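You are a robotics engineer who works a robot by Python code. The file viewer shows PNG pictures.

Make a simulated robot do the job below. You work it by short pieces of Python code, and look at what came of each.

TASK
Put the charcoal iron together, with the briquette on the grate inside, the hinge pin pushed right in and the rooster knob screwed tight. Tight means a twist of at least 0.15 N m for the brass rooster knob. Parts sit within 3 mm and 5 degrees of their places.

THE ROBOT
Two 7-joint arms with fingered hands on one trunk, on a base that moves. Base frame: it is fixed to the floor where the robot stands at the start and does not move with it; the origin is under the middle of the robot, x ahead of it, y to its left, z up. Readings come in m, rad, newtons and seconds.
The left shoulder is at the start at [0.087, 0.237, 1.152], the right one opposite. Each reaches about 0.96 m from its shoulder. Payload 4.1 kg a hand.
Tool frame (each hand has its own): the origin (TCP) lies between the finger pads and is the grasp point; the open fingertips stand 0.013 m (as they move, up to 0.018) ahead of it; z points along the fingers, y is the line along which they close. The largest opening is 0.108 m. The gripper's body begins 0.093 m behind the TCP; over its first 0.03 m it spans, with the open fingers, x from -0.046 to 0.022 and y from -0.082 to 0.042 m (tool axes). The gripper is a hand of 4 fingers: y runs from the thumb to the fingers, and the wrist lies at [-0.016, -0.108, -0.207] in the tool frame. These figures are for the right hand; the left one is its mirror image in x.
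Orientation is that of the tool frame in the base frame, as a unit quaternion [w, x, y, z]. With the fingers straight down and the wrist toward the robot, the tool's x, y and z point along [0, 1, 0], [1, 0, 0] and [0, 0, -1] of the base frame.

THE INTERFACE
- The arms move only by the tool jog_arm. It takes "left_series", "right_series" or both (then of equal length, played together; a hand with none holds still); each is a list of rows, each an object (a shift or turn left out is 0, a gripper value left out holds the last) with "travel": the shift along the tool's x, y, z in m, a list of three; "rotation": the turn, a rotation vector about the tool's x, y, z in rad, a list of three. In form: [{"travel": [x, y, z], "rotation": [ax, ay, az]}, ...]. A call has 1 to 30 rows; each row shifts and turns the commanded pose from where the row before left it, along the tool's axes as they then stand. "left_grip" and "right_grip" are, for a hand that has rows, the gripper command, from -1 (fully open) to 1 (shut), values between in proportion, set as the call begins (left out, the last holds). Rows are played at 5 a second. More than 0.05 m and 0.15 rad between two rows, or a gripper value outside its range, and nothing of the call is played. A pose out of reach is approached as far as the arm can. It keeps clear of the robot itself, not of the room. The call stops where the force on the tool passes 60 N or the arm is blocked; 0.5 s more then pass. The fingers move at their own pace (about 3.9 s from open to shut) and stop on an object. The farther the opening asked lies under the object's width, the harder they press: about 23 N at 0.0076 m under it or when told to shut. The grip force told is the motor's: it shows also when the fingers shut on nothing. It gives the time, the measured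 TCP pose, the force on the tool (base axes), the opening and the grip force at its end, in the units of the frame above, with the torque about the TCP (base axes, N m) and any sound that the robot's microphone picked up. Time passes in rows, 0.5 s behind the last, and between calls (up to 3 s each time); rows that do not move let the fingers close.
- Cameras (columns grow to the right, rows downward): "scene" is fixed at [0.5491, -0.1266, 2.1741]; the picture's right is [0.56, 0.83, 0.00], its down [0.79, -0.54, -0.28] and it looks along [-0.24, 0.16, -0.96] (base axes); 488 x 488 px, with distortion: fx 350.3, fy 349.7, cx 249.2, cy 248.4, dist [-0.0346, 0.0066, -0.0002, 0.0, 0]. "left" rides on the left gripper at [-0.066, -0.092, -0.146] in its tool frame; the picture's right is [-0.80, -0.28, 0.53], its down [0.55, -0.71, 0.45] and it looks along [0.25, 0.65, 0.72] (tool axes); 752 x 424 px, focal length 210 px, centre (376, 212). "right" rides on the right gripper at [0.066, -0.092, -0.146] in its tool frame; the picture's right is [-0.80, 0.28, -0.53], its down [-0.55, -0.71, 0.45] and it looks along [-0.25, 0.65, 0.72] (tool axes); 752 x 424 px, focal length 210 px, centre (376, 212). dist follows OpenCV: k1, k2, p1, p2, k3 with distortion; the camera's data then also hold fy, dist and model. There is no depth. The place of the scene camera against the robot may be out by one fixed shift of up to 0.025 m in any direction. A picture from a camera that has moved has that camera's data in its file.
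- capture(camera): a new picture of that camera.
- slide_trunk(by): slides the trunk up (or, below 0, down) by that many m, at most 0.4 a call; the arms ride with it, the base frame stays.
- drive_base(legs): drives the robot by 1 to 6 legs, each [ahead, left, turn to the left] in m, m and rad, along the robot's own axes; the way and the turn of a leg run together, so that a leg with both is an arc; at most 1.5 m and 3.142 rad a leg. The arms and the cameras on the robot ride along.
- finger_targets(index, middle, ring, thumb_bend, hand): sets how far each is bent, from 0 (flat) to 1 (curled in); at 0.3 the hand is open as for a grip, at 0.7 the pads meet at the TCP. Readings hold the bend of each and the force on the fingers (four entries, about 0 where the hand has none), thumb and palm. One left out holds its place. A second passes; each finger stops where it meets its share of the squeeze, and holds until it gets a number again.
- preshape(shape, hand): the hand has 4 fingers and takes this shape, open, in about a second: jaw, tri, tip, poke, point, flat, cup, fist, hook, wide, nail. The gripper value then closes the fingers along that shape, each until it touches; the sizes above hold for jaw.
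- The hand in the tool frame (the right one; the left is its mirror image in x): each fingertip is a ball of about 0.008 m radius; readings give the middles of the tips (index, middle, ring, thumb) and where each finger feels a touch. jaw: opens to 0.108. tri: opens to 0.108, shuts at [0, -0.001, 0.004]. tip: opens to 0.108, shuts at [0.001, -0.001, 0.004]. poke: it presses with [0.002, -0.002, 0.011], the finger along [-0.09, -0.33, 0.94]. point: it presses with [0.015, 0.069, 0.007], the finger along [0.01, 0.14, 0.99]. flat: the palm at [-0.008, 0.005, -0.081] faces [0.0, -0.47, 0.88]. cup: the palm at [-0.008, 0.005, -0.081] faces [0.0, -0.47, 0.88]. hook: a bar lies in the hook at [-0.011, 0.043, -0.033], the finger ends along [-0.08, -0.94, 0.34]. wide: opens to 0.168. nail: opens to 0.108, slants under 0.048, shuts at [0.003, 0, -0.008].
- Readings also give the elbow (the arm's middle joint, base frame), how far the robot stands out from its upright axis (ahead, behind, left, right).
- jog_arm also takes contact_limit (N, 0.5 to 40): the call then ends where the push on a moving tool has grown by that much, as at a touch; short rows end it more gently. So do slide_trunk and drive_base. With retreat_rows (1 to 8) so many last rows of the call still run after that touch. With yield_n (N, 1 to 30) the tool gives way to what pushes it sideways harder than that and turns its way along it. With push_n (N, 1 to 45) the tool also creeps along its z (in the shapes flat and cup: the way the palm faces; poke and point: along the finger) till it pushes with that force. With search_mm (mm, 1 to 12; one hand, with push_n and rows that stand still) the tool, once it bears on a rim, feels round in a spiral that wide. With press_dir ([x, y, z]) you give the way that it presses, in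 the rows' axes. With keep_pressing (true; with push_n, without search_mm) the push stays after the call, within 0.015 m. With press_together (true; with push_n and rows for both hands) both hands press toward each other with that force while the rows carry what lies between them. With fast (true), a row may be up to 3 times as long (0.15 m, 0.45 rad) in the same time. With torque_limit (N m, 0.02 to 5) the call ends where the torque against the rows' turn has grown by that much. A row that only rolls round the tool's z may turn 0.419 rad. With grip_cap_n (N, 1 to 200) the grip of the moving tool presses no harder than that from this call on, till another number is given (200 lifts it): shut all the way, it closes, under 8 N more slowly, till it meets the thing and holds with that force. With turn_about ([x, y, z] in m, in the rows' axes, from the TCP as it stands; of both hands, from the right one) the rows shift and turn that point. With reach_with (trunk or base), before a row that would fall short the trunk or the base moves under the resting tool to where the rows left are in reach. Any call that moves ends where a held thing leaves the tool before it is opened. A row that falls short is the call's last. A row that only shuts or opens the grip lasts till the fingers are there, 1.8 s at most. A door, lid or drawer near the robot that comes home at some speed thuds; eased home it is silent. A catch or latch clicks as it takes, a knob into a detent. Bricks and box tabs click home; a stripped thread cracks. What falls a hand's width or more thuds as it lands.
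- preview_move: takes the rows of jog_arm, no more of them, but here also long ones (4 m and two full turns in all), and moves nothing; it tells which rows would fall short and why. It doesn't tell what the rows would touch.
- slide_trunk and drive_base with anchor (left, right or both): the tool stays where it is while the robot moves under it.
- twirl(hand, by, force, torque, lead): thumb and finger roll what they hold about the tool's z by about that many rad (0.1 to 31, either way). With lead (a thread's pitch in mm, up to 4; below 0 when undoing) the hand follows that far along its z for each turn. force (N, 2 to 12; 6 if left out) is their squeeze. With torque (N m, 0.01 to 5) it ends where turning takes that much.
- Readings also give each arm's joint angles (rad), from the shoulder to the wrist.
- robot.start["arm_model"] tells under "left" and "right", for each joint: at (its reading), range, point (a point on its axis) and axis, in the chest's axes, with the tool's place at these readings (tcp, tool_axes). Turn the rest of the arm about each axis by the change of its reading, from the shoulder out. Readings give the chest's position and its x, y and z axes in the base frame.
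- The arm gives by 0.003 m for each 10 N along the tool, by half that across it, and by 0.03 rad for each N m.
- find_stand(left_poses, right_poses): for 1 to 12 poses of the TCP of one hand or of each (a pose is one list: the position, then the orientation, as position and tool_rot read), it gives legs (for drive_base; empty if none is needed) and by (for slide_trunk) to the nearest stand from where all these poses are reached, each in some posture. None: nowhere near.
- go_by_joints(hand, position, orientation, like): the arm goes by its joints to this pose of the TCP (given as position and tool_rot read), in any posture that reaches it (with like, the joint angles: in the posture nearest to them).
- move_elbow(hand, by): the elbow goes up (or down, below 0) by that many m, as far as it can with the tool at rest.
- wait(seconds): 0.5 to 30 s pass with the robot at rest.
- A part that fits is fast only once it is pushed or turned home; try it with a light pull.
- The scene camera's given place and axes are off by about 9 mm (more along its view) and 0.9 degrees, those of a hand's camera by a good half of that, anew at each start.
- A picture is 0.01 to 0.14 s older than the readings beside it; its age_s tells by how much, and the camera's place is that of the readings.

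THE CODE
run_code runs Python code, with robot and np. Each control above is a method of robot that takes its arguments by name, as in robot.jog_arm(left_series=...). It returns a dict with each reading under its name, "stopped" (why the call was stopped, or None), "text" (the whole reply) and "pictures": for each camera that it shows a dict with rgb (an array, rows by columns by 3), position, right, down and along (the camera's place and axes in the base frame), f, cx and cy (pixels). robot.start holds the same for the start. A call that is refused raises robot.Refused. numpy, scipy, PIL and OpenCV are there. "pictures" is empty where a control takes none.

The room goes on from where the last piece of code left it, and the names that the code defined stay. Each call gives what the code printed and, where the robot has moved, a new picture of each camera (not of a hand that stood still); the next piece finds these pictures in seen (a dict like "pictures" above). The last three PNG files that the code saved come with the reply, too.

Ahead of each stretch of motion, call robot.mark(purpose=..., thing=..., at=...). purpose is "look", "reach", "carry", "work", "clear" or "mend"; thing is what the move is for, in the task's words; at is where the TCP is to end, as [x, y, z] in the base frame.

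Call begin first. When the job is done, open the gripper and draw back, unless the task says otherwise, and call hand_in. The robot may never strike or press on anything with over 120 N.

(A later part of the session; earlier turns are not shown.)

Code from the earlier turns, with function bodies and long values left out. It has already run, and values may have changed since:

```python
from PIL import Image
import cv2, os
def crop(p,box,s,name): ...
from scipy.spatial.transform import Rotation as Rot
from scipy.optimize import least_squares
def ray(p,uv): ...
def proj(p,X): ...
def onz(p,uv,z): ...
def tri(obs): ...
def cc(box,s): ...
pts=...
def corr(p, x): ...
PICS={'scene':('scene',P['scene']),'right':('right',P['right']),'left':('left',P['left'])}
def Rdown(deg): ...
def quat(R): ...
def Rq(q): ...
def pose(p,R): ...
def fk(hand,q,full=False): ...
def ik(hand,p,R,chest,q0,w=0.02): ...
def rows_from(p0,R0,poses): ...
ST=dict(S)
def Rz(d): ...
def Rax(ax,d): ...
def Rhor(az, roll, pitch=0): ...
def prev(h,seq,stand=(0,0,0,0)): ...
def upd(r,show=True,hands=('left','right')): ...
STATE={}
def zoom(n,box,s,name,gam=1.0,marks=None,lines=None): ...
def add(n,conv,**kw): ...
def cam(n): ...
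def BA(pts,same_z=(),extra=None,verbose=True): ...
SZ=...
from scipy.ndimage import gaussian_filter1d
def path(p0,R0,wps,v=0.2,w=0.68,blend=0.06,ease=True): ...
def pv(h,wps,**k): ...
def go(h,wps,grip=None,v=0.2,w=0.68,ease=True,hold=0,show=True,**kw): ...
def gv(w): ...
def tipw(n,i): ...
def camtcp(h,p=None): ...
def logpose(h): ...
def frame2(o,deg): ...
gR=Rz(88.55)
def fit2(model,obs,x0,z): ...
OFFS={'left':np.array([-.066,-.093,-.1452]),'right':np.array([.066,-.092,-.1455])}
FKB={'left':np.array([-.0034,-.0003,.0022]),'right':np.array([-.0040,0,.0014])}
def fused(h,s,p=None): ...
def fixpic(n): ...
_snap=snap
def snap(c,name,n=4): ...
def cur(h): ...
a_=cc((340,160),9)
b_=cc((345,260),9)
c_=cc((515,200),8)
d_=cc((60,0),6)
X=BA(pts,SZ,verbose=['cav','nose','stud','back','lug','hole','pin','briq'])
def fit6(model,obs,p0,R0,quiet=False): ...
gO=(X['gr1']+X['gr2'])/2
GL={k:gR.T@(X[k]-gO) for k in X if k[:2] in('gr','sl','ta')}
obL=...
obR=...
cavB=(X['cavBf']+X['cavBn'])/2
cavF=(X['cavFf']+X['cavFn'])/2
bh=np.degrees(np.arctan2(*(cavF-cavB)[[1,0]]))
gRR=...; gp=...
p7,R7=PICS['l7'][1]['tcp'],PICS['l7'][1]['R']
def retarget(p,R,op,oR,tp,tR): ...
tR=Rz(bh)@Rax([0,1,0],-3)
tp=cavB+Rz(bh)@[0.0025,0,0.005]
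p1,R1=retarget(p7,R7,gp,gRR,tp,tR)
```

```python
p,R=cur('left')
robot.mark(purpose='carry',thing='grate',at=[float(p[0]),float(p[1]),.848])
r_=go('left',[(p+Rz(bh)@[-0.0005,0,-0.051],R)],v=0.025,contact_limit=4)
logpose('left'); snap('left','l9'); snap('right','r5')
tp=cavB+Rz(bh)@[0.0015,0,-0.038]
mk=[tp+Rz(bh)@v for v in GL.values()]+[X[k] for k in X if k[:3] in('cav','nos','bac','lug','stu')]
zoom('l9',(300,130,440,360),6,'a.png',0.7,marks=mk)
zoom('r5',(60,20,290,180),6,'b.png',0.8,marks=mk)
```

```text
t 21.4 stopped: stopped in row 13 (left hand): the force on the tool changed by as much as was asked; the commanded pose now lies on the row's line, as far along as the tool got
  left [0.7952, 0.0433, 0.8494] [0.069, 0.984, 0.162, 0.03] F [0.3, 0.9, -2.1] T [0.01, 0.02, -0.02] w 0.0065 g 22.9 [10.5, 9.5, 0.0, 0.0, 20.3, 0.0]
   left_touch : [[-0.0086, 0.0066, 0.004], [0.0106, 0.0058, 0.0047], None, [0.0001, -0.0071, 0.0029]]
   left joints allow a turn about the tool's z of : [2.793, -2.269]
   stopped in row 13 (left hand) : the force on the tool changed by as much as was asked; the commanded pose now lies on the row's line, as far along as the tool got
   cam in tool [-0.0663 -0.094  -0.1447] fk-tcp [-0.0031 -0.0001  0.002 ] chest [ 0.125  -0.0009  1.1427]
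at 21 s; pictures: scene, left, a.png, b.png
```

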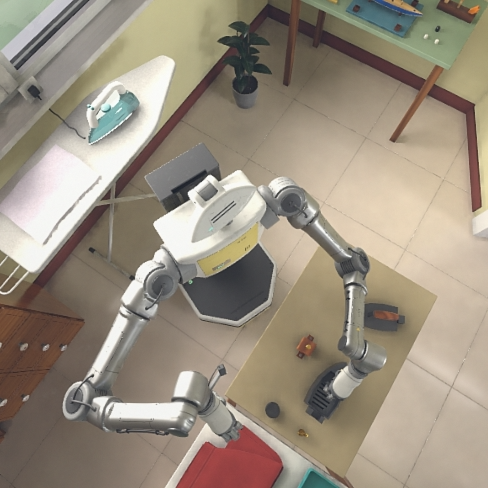

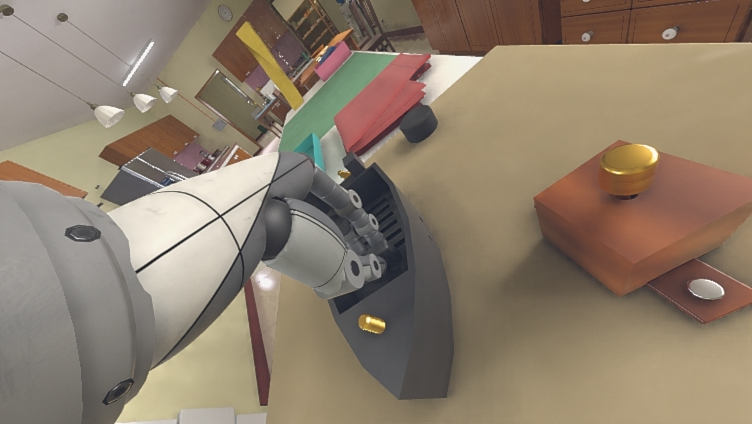

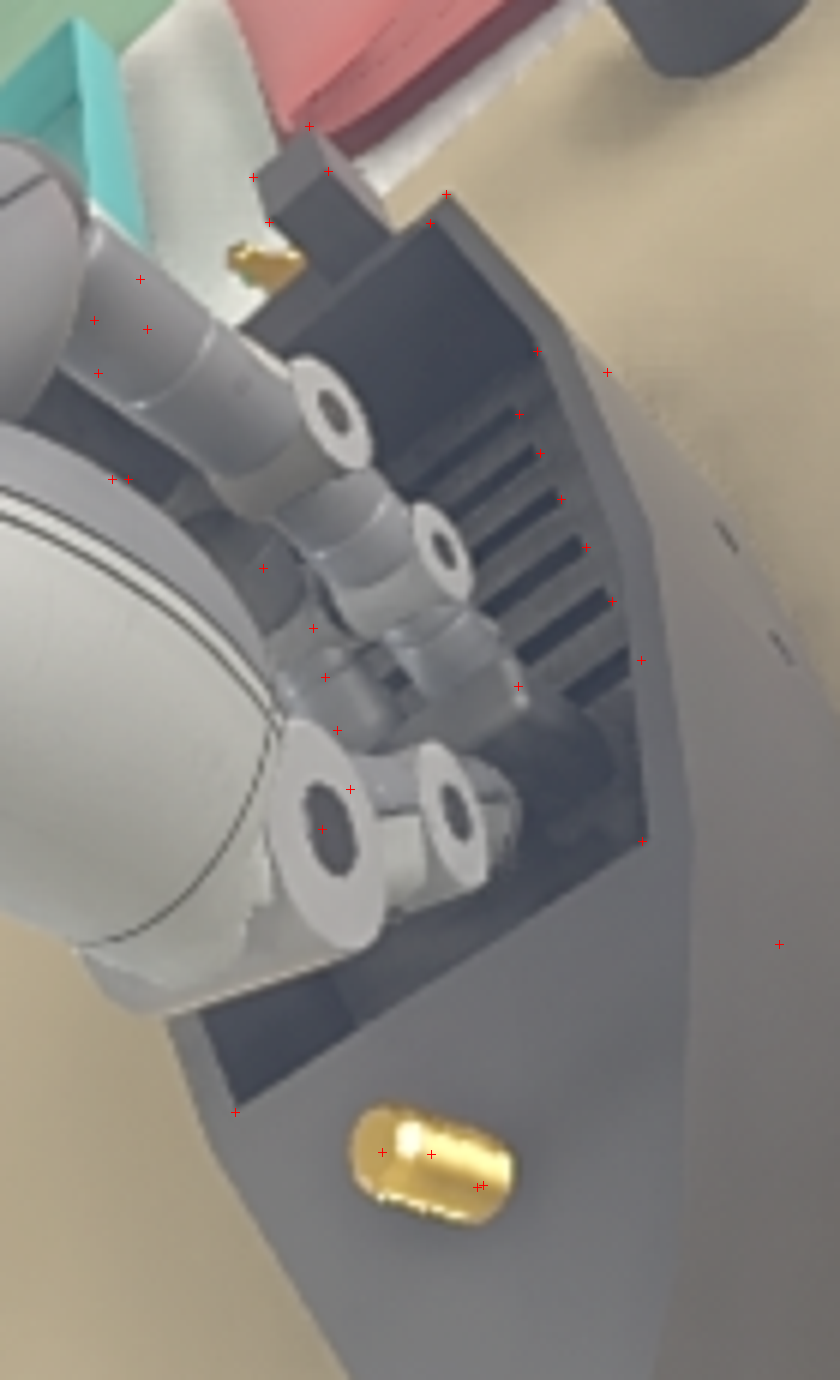

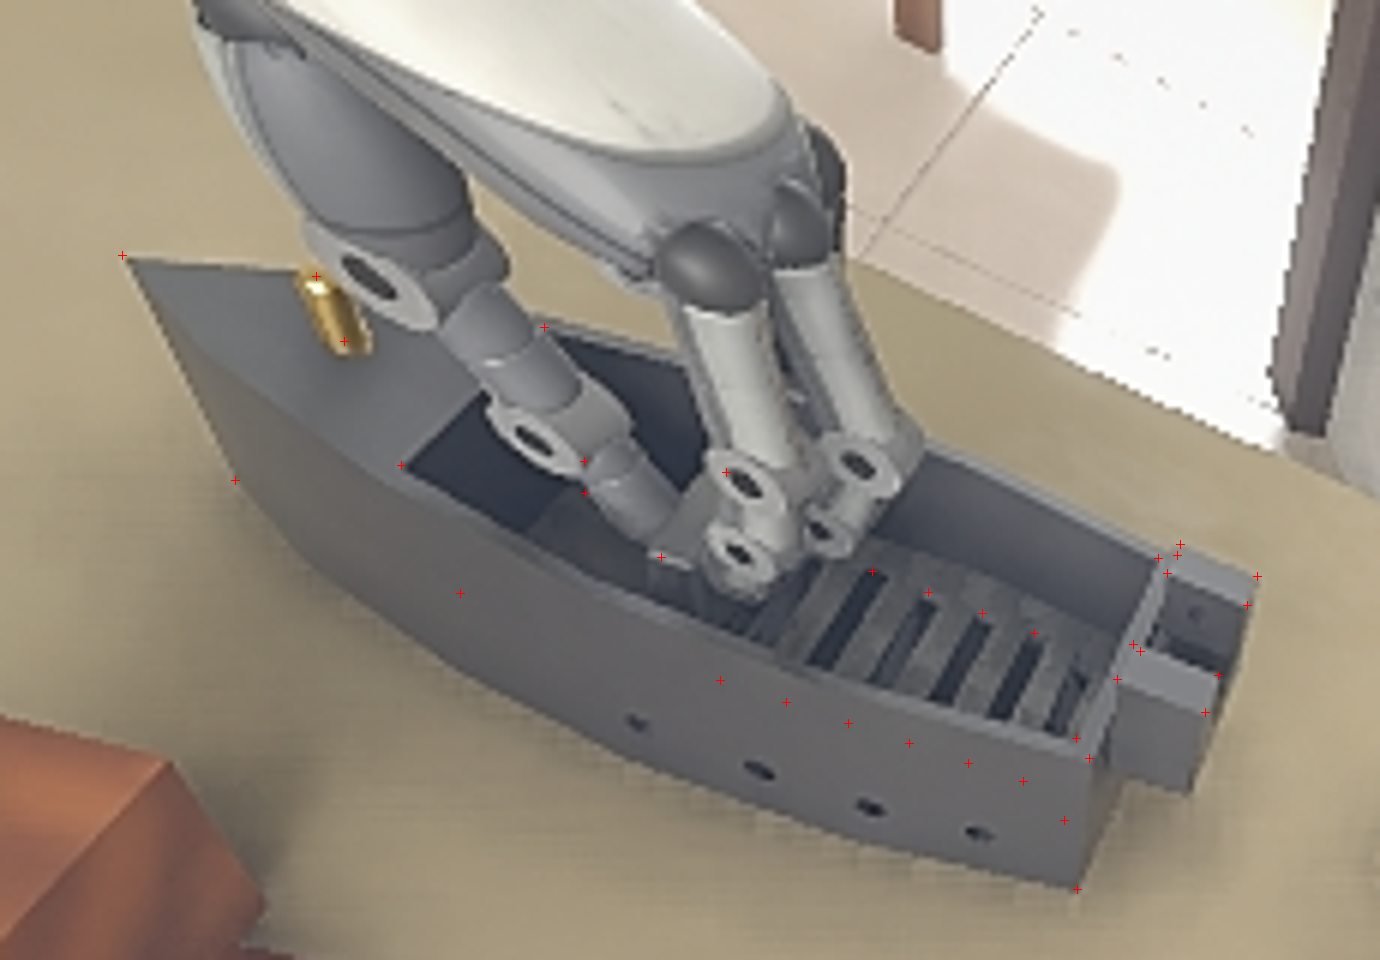

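```python
snap('right','r5',30)
def enh(n,box,s,name,lo=None,hi=None,marks=None):
    a=PICS[n][1]['rgb'][box[1]:box[3],box[0]:box[2]].astype(float)
    lo=np.percentile(a,1) if lo is None else lo; hi=np.percentile(a,99) if hi is None else hi
    a=(np.clip((a-lo)/(hi-lo),0,1)*255).astype(np.uint8)
    im=np.array(Image.fromarray(a).resize((a.shape[1]*s,a.shape[0]*s),Image.BICUBIC))
    if marks is not None:
        for u in ((np.atleast_2d(proj(cam(n),np.array(marks)))-box[:2])*s-0.5).round().astype(int): cv2.drawMarker(im,tuple(u.tolist()),(255,0,0),cv2.MARKER_CROSS,9,1)
    Image.fromarray(im).save(name)
B=Rz(bh)
for k in X:
    if k[:3] in('cav','nos','bac','lug','stu','hol'): print(k,B.T@(X[k]-cavB))
hN=X['holeFi']+B@[0,0.047,0]
enh('r5',(235,105,280,160),20,'a.png',70,130,marks=[hN,X['holeFi']])
print(proj(cam('r5'),hN)); print(PICS['r5'][1]['rgb'][134:150,246:262].mean(2).round().astype(int))
enh('l1',(585,75,670,120),14,'b.png',30,110)
enh('l9',(590,130,670,210),12,'c.png')
```

```text
studtop [0.1597 0.0004 0.016 ]
studbase [ 0.1596 -0.0003 -0.0002]
nosebot [ 0.1939  0.0001 -0.0593]
nosetop [0.1939 0.0002 0.0001]
cavFn [0.1369 0.0309 0.0001]
cavFf [ 0.137  -0.0309 -0.    ]
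backn [-0.0044  0.0459  0.    ]
backf [-0.0041 -0.0451  0.0003]
cavBf [ 0.     -0.0407  0.0001]
cavBn [-0.      0.0407 -0.0001]
backbotn [-0.0047  0.046  -0.0592]
cavFfb [ 0.1371 -0.0297 -0.0502]
lugN_of [-0.0063  0.0324  0.0187]
lugN_ob [-0.028   0.0322  0.0186]
lugN_ib [-0.0276  0.0168  0.0187]
lugF_ob [-0.0278 -0.0291  0.0187]
lugF_of [-0.007  -0.0289  0.0185]
lugF_ib [-0.028  -0.0156  0.0185]
lugF_if [-0.007  -0.015   0.0185]
holeFi [-0.0165 -0.0151  0.0083]
lugN_if [-0.0064  0.0176  0.0187]
[252.6654 140.1324]
[[ 75  88  93 116 123 120 118 116 116 116 117 116 116 116 116 118]
 [ 83  77  78  76  86 117 124 122 117 117 117 116 116 116 117 120]
 [ 76  82  82  82  81  80  80  90 115 121 119 117 115 116 117 122]
 [ 76  82  82  83  84  86  86  85  84  92 109 115 120 118 118 119]
 [ 79  82  82  83  84  86  87  88  89  89  86  86  94 112 123 104]
 [ 83  83  83  84  84  85  87  88  89  89  89  89  88  87  92  97]
 [ 85  83  84  84  85  85  87  87  89  89  89  89  90  88  91  99]
 [ 84  83  84  84  85  85  87  88  88  88  88  89  89  88  94 100]
 [ 84  83  83  84  84  85  86  87  88  88  88  89  89  86  97  90]
 [ 81  82  82  83  84  84  86  87  87  88  87  87  88  84  96  93]
 [ 80  80  81  82  83  84  85  87  87  88  87  89  87  83  97 106]
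 [ 81  79  80  81  82  83  85  86  86  87  87  87  87  88  95 127]
 [ 78  79  80  81  82  83  84  85  86  87  87  87  86  79  90 137]
 [ 80  80  81  81  81  84  84  85  87  86  85  85  85  85 117 143]
 [ 79  79  80  79  81  83  84  85  86  86  86  88  72  82 142 139]
 [ 79  78  70  74  77  81  83  84  87  87  87  89  65 113 144 133]]
at 21 s; pictures: a.png, b.png, c.png
```

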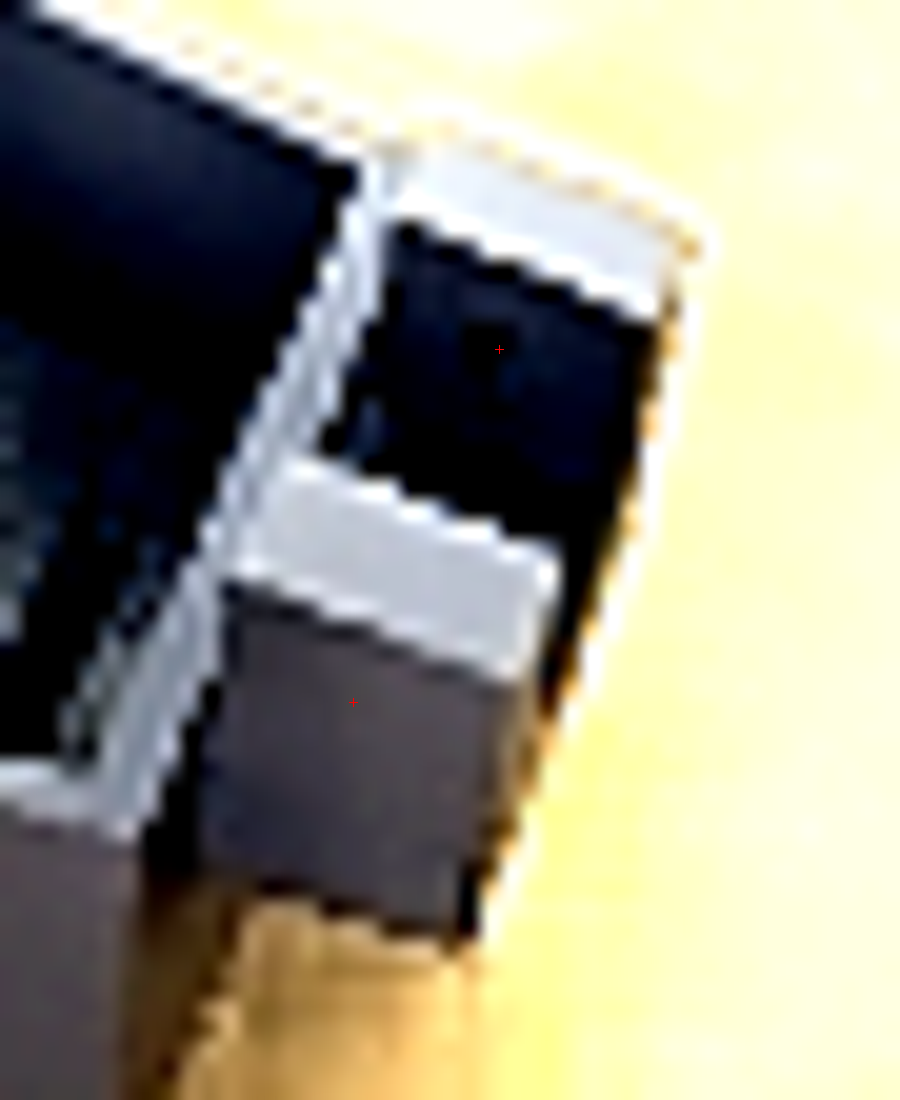

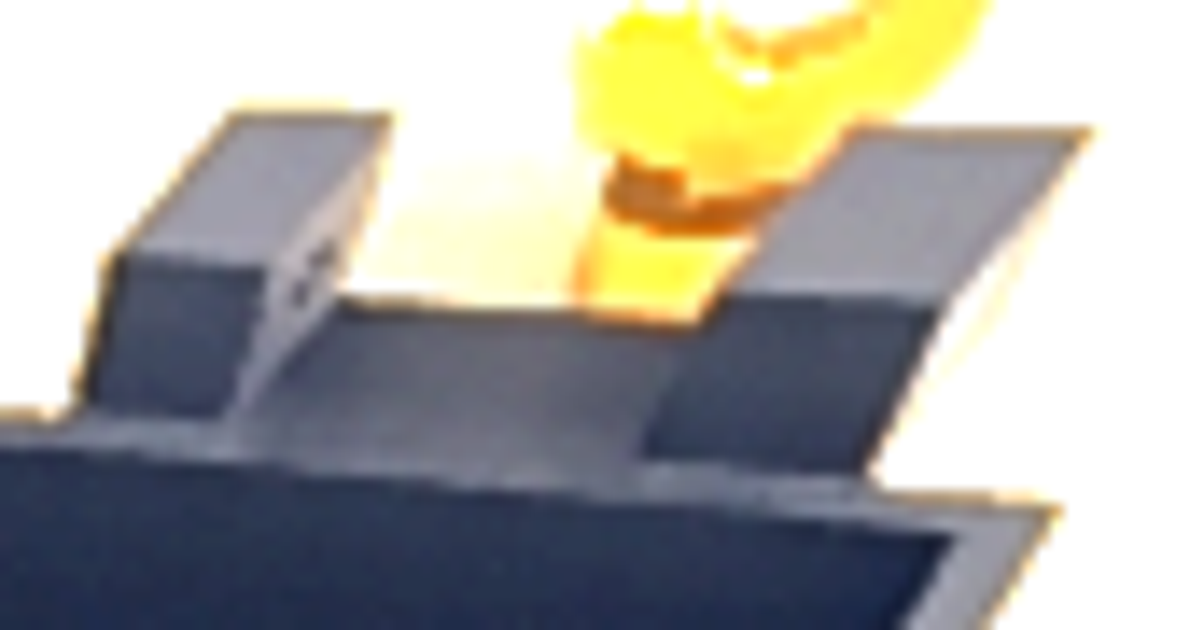

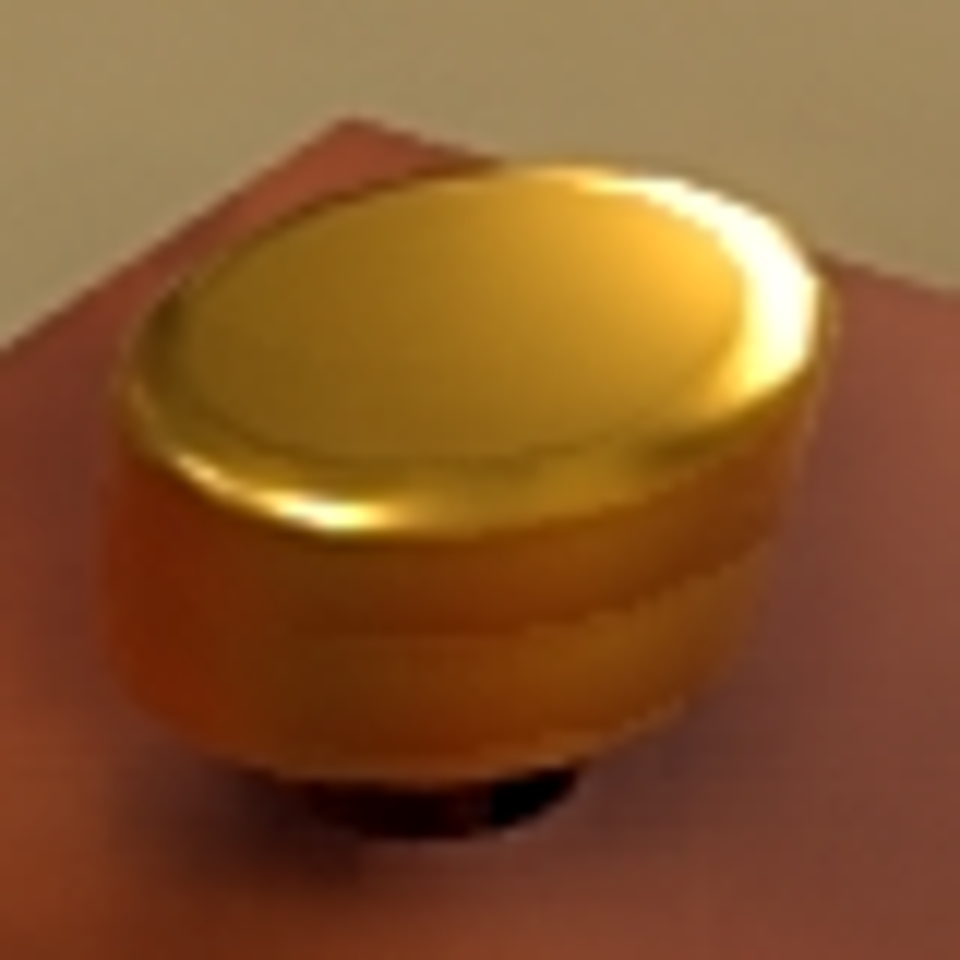

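```python
from scipy.ndimage import map_coordinates
from scipy.spatial import ConvexHull
def circ(c,r,ax=(0,0,1),n=48):
    ax=np.array(ax,float); ax/=np.linalg.norm(ax); u=np.cross(ax,[1,0,0] if abs(ax[0])<.9 else [0,1,0]); u/=np.linalg.norm(u); v=np.cross(ax,u)
    t=np.linspace(0,2*np.pi,n+1); return np.array(c)+r*(np.outer(np.cos(t),u)+np.outer(np.sin(t),v))
def hull_d(uv,E):
    eq=ConvexHull(uv).equations; return (E@eq[:,:2].T+eq[:,2]).max(1)
def edgepts(n,P3,rng=4,N=40):
    uv=proj(cam(n),P3); c=uv.mean(0); eq=ConvexHull(uv).equations; g=PICS[n][1]['rgb'].mean(2); E=[]
    for a in np.linspace(0,2*np.pi,N,endpoint=False):
        d=np.array([np.cos(a),np.sin(a)]); den=eq[:,:2]@d; t=np.where(den>1e-6,-(eq[:,:2]@c+eq[:,2])/np.maximum(den,1e-6),1e9); i=t.argmin()
        p=c+d*t[i]; nn=eq[i,:2]; s=np.arange(-rng,rng,0.1); q=p+np.outer(s,nn)
        v=gaussian_filter1d(map_coordinates(g,[q[:,1]-.5,q[:,0]-.5],order=3,mode='nearest'),4,order=1); j=v.argmax()
        if 3<j<len(s)-4: E.append(q[j])
    return np.array(E)
ZT=0.8074
cyl=lambda x:np.r_[circ([x[0],x[1],ZT],x[2]),circ([x[0],x[1],ZT+x[3]],x[2])]
bx=np.array([.746,-.173,.025,.025]); ns=['left','right','r1','r3','l7','l8','s2']
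E={n:edgepts(n,cyl(bx)) for n in ns}
o=least_squares(lambda x:np.concatenate([hull_d(proj(cam(n),cyl(x)),E[n]) for n in ns]),bx,x_scale=.001,loss='soft_l1',f_scale=.5); bx=o.x; print(bx,o.fun.std())
zoom('r3',(255,185,310,240),12,'a.png',lines=[cyl(bx)[:49],cyl(bx)[49:]])
zoom('l7',(400,110,455,165),12,'b.png',lines=[cyl(bx)[:49],cyl(bx)[49:]])
for k in X:
    if k[:3] in('lid','pos'): print(k,X[k])
lB=(X['lidb1']+X['lidb2'])/2; lh=np.degrees(np.arctan2(*(X['lidnose']-lB)[[1,0]])); print(lB,lh)
for k in X:
    if k[:3] in('lid','pos'): print(k,Rz(lh).T@(X[k]-lB))
```

```text
[ 0.7475 -0.1737  0.0254  0.0252] 0.23517679050260976
lidnose [0.6226 0.2577 0.8189]
lidhole [0.6464 0.2832 0.819 ]
lidb1 [0.7914 0.3731 0.819 ]
lidb2 [0.7249 0.4346 0.819 ]
postFt [0.681  0.3197 0.8843]
postFb [0.6806 0.3195 0.819 ]
[0.7581 0.4039 0.819 ] -132.8377711644969
lidnose [ 0.1994  0.     -0.0001]
lidhole [0.1645 0.0001 0.    ]
lidb1 [-0.0001  0.0453  0.    ]
lidb2 [ 0.0001 -0.0453 -0.    ]
postFt [0.1142 0.0006 0.0654]
postFb [0.1146 0.0004 0.    ]
at 21 s; pictures: a.png, b.png
```

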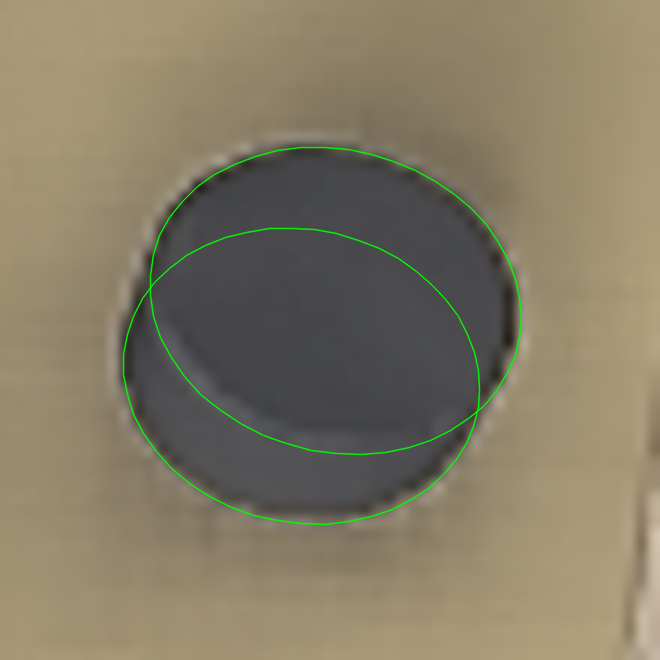

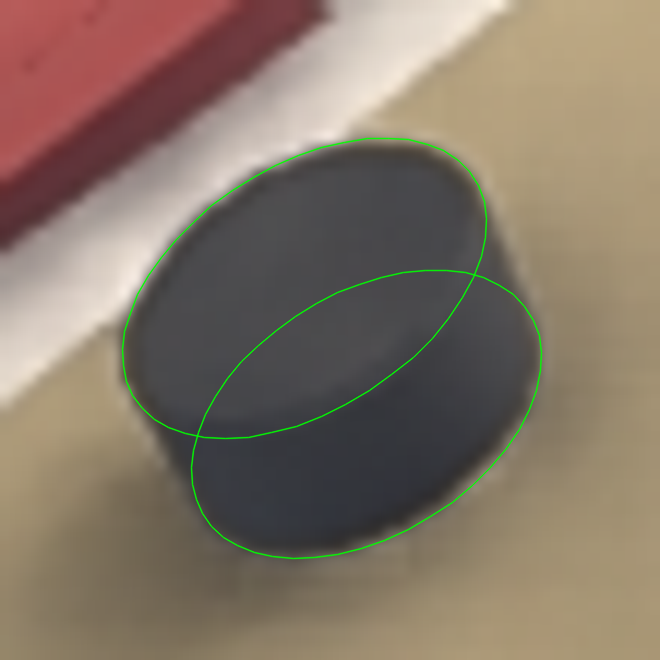

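```python
def az(d): return np.array([np.cos(np.radians(d)),np.sin(np.radians(d)),0])
UP=np.array([0,0,1.])
def Rzx(z,x): z=z/np.linalg.norm(z); x=x-z*(x@z); x/=np.linalg.norm(x); return np.c_[x,np.cross(z,x),z]
def Rside(a,pitch,xs=1): return Rzx(az(a)*np.cos(np.radians(pitch))-UP*np.sin(np.radians(pitch)),UP*xs)
def Rins(pitch,xs=1): return Rzx(-UP*np.cos(np.radians(pitch))+az(bh+90)*np.sin(np.radians(pitch)),az(bh-90)*xs)
holeO=cavB+B@[-0.0172,-0.029,0.008]; print(holeO)
pinH=X['pinhead']-[0,0,.007]
LG=lB+Rz(lh)@[0.07,0,0]; LG[2]=0.877; RL=Rdown(lh+270); print(LG)
p,R=cur('left')
Lw=[(p+[0,0,.05],R),([.785,.12,.96],Rdown(-50)),([.75,.27,.98],Rdown(45)),(LG+[0,0,.08],RL)]
Rw=[([.7475,-.1737,.885],Rdown(-29))]
pv('left',Lw); pv('right',Rw)
def prev2(h,seq,dx=0,dy=0,dz=0):
    seq=[(np.array(p)-[dx,dy,dz],R) for p,R in seq]
    return robot.preview_move(**{h+'_series':rows_from(*cur(h),seq)})['text'].split('\n')[0]
pre=holeO+az(bh-90)*0.075
for dx in (0,0.1):
  for a in (-69,-24):
    seq=[([.785,.12,.96],Rdown(-50)),([.82,.02,.97],Rdown(21)),(pinH+[0,0,.05]-az(a)*.05,Rside(a,20)),(pinH,Rside(a,20)),(pinH+[0,0,.08],Rside(a,20)),(pre+[0,0,.1],Rins(20)),(pre,Rins(20)),(pre-az(bh-90)*.05,Rins(20))]
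    print(dx,a,'L',prev2('left',seq,dx))
  for a in (21,66,111):
    seq=[([.75,-.17,.95],Rdown(-29)),(pinH+[0,0,.05]-az(a)*.05,Rside(a,10)),(pinH,Rside(a,10)),(pinH+[0,0,.08],Rside(a,10))]
    print(dx,a,'R',prev2('right',seq,dx))
print(robot.find_stand(left_poses=[pose(pinH,Rside(-69,20)),pose(pre,Rins(20)),pose(pre+[0,0,.1],Rins(20))])['text'])
print(robot.find_stand(right_poses=[pose(pinH,Rside(111,10)),pose(pre,Rins(10)),pose(pre+[0,0,.1],Rins(10))])['text'])
print(robot.find_stand(right_poses=[pose(pinH,Rside(111,20,-1)),pose(pre,Rins(20,-1)),pose(pre+[0,0,.1],Rins(20,-1))])['text'])
```

```text
[ 0.8631 -0.0501  0.8747]
[0.7105 0.3525 0.877 ]
31 rows: every row is in reach
8 rows: every row is in reach
0 -69 L left hand would fall short: row 6, 7, 8 (row 6: the arm is stretched; short by 0.035 m and 0.244 rad; the last pose is in reach with the trunk moved by -0.1 m; with reach_with the robot looks for a place from which the rows are in reach)
0 -24 L left hand would fall short: row 6, 7, 8 (row 6: joint 3 at its end (1 is at the shoulder); short by 0.029 m and 0.157 rad; the last pose is in reach with the trunk moved by -0.1 m; with reach_with the robot looks for a place from which the rows are in reach)
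0 21 R right hand would fall short: row 2, 3, 4 (row 2: the arm would meet the robot's body; short by 0.025 m and 0.14 rad; another posture of the arm reaches the last pose; with reach_with the robot looks for a place from which the rows are in reach)
0 66 R every row is in reach
0 111 R every row is in reach
0.1 -69 L left hand would fall short: row 6, 7, 8 (row 6: joint 3, 7 at its end (1 is at the shoulder); short by 0.201 m and 1.379 rad; another posture of the arm reaches the last pose; with reach_with the robot looks for a place from which the rows are in reach)
0.1 -24 L left hand would fall short: row 3, 4, 5, 6 (row 3: joint 4 at its end (1 is at the shoulder); short by 0.115 m and 1.222 rad; another posture of the arm reaches the last pose; with reach_with the robot looks for a place from which the rows are in reach)
0.1 21 R right hand would fall short: row 2, 3, 4 (row 2: the arm would meet the robot's body; short by 0.074 m and 0.436 rad; another posture of the arm reaches the last pose; with reach_with the robot looks for a place from which the rows are in reach)
0.1 66 R right hand would fall short: row 2, 3, 4 (row 2: joint 4 at its end (1 is at the shoulder); short by 0.128 m and 0.803 rad; another posture of the arm reaches the last pose; with reach_with the robot looks for a place from which the rows are in reach)
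0.1 111 R every row is in reach
legs: [[0.225, 0.0, 0.0]]
by: 0.0
legs: [[0.15, 0.0, 0.0], [0.0, 0.0, 0.262]]
by: 0.0
legs: [[0.225, 0.0, 0.0], [0.0, 0.0, 0.262]]
by: 0.0
at 21 s; pictures: scene
```

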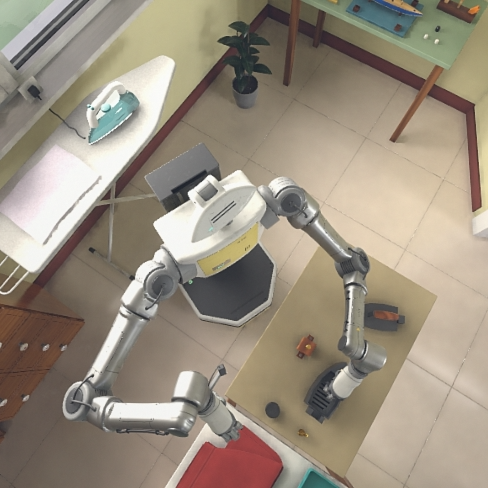

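```python
def go2(L,Rr,lg=None,rg=None,v=0.2,w=0.7,delayL=0,delayR=0,**kw):
    rs={}
    for h,wps,d in(('left',L,delayL),('right',Rr,delayR)):
        p0,R0=cur(h); rs[h]=[{}]*d+rows_from(p0,R0,path(p0,R0,wps,v=v,w=w))
    n=max(map(len,rs.values()))
    for h in rs: rs[h]+=[{}]*(n-len(rs[h]))
    for i in range(0,n,30):
        a={h+'_series':rs[h][i:i+30] for h in rs}
        if i==0 and lg is not None: a['left_grip']=lg
        if i==0 and rg is not None: a['right_grip']=rg
        r=upd(robot.jog_arm(**a,**kw))
        if r['stopped']: break
    return r
fl=lambda v:[round(float(a),4) for a in v]
p,R=cur('left')
robot.mark(purpose='clear',thing='grate',at=fl(p+[0,0,.06]))
upd(robot.jog_arm(left_series=[{}],left_grip=gv(0.017)),hands=('left',))
if ST['left_gripper_force']<2:
    go('left',[(p+[0,0,.06],R)],v=0.12)
    snap('left','l10'); snap('right','r6')
    robot.mark(purpose='reach',thing='briquette',at=[.7475,-.1737,.885])
    upd(robot.preshape(shape='tip',hand='right'),hands=('right',))
    go2(Lw[1:],Rw,rg=gv(0.07),delayR=12,v=0.18,w=0.72)
    print(ST['right_fingertips'],ST['left_joint angles'],ST['right_joint angles'])
    logpose('left');logpose('right'); snap('left','l11'); snap('right','r7'); snap('scene','s4')
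    zoom('r6',(60,20,290,180),6,'a.png',0.7,marks=mk)
```

```text
t 22.7 stopped: None
  left [0.7954, 0.0429, 0.8494] [0.07, 0.984, 0.161, 0.031] F [0.2, 0.3, 0.6] T [0.0, 0.01, 0.0] w 0.0154 g 0.1 [0.0, 0.0, 0.1, 0.0, 0.1, 0.0]
   left_mean force : [-0.37, 0.5, -0.39]
   right_mean force : [0.05, 0.21, 0.08]
   left joints allow a turn about the tool's z of : [2.793, -2.269]
t 24.3 stopped: None
  left [0.7947, 0.0433, 0.9097] [0.07, 0.984, 0.161, 0.031] F [0.3, -0.5, -1.1] T [0.0, -0.01, 0.01] w 0.0154 g 0.1 [0.0, 0.0, 0.1, 0.0, 0.0, 0.0]
   left joints allow a turn about the tool's z of : [2.793, -2.094]
t 25.2 stopped: None
  right [0.6371, -0.2794, 1.0433] [-0.001, 0.708, 0.707, -0.001] F [-0.2, 0.4, 0.3] T [0.03, 0.01, 0.01] w 0.0998 g 0.0 [0.0, 0.0, 0.1, 0.1, 0.0, 0.0]
t 32.2 stopped: None
  left [0.7091, 0.3535, 0.9599] [0.002, -0.397, 0.918, 0.001] F [-0.8, -0.1, -0.6] T [-0.02, -0.02, 0.01] w 0.0153 g 0.0 [0.0, 0.1, 0.0, 0.0, 0.0, 0.0]
  right [0.745, -0.1722, 0.8867] [-0.001, 0.86, 0.511, 0.001] F [0.1, -0.2, 0.8] T [0.0, 0.02, 0.01] w 0.0715 g 0.1 [0.0, 0.0, 0.0, 0.0, 0.0, 0.0]
   left joints allow a turn about the tool's z of : [2.793, 0.0]
   right joints allow a turn about the tool's z of : [4.887, -1.222]
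[[0.0, 0.0425, 0.0036], [-0.0098, -0.0043, -0.0513], [-0.027, -0.0079, -0.0594], [-0.005, -0.0431, 0.0033]] [2.154, 0.775, -2.515, 1.682, 2.316, -1.398, 3.018] [1.127, 0.867, -0.958, 1.864, -2.379, 1.747, -1.597]
   cam in tool [-0.0664 -0.0911 -0.1445] fk-tcp [-0.003   0.0003  0.0014] chest [0.1252 0.0005 1.1429]
   cam in tool [ 0.065  -0.09   -0.1464] fk-tcp [-0.0035 -0.0001  0.0024] chest [0.1252 0.0005 1.1429]
at 32 s; pictures: scene, right, left, a.png
```

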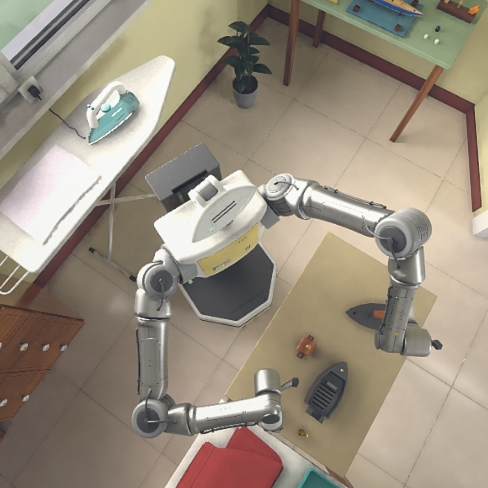

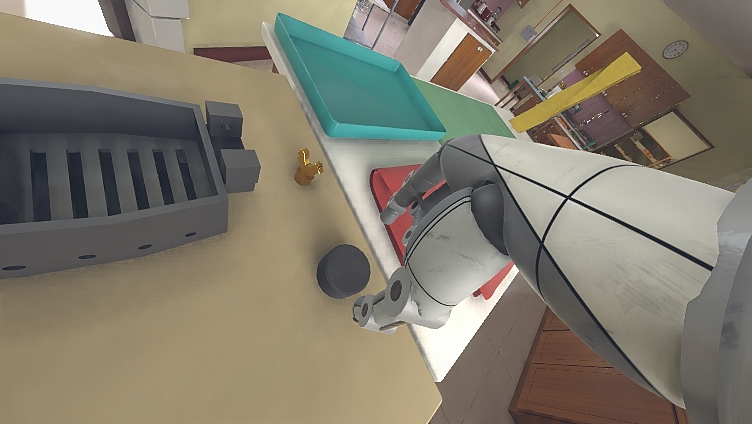

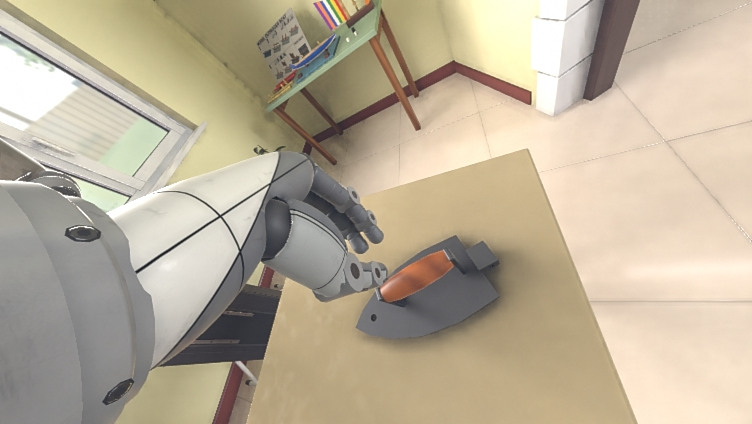

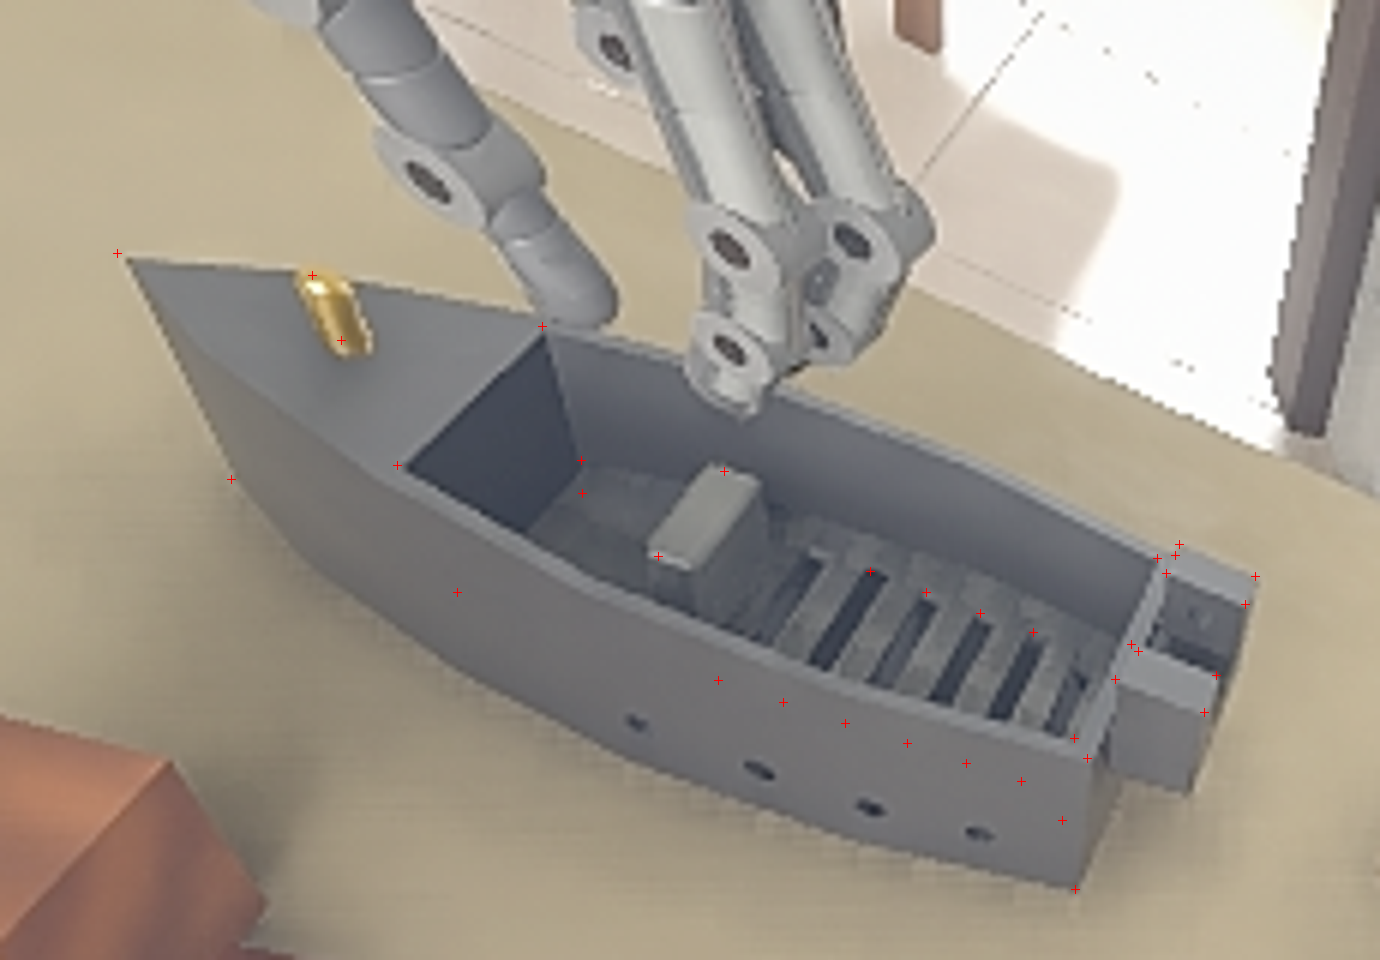

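```python
zoom('r7',(170,85,335,245),8,'a.png',0.7)
zoom('r7',(300,190,420,340),7,'b.png',0.8,lines=[cyl(bx)[:49],cyl(bx)[49:]],marks=[tipw('r7',0),tipw('r7',3)])
zoom('l11',(345,225,510,350),8,'c.png',0.7,marks=[X[k] for k in X if k[:3] in('lid','pos')])
```

```text
at 32 s; pictures: a.png, b.png, c.png
```

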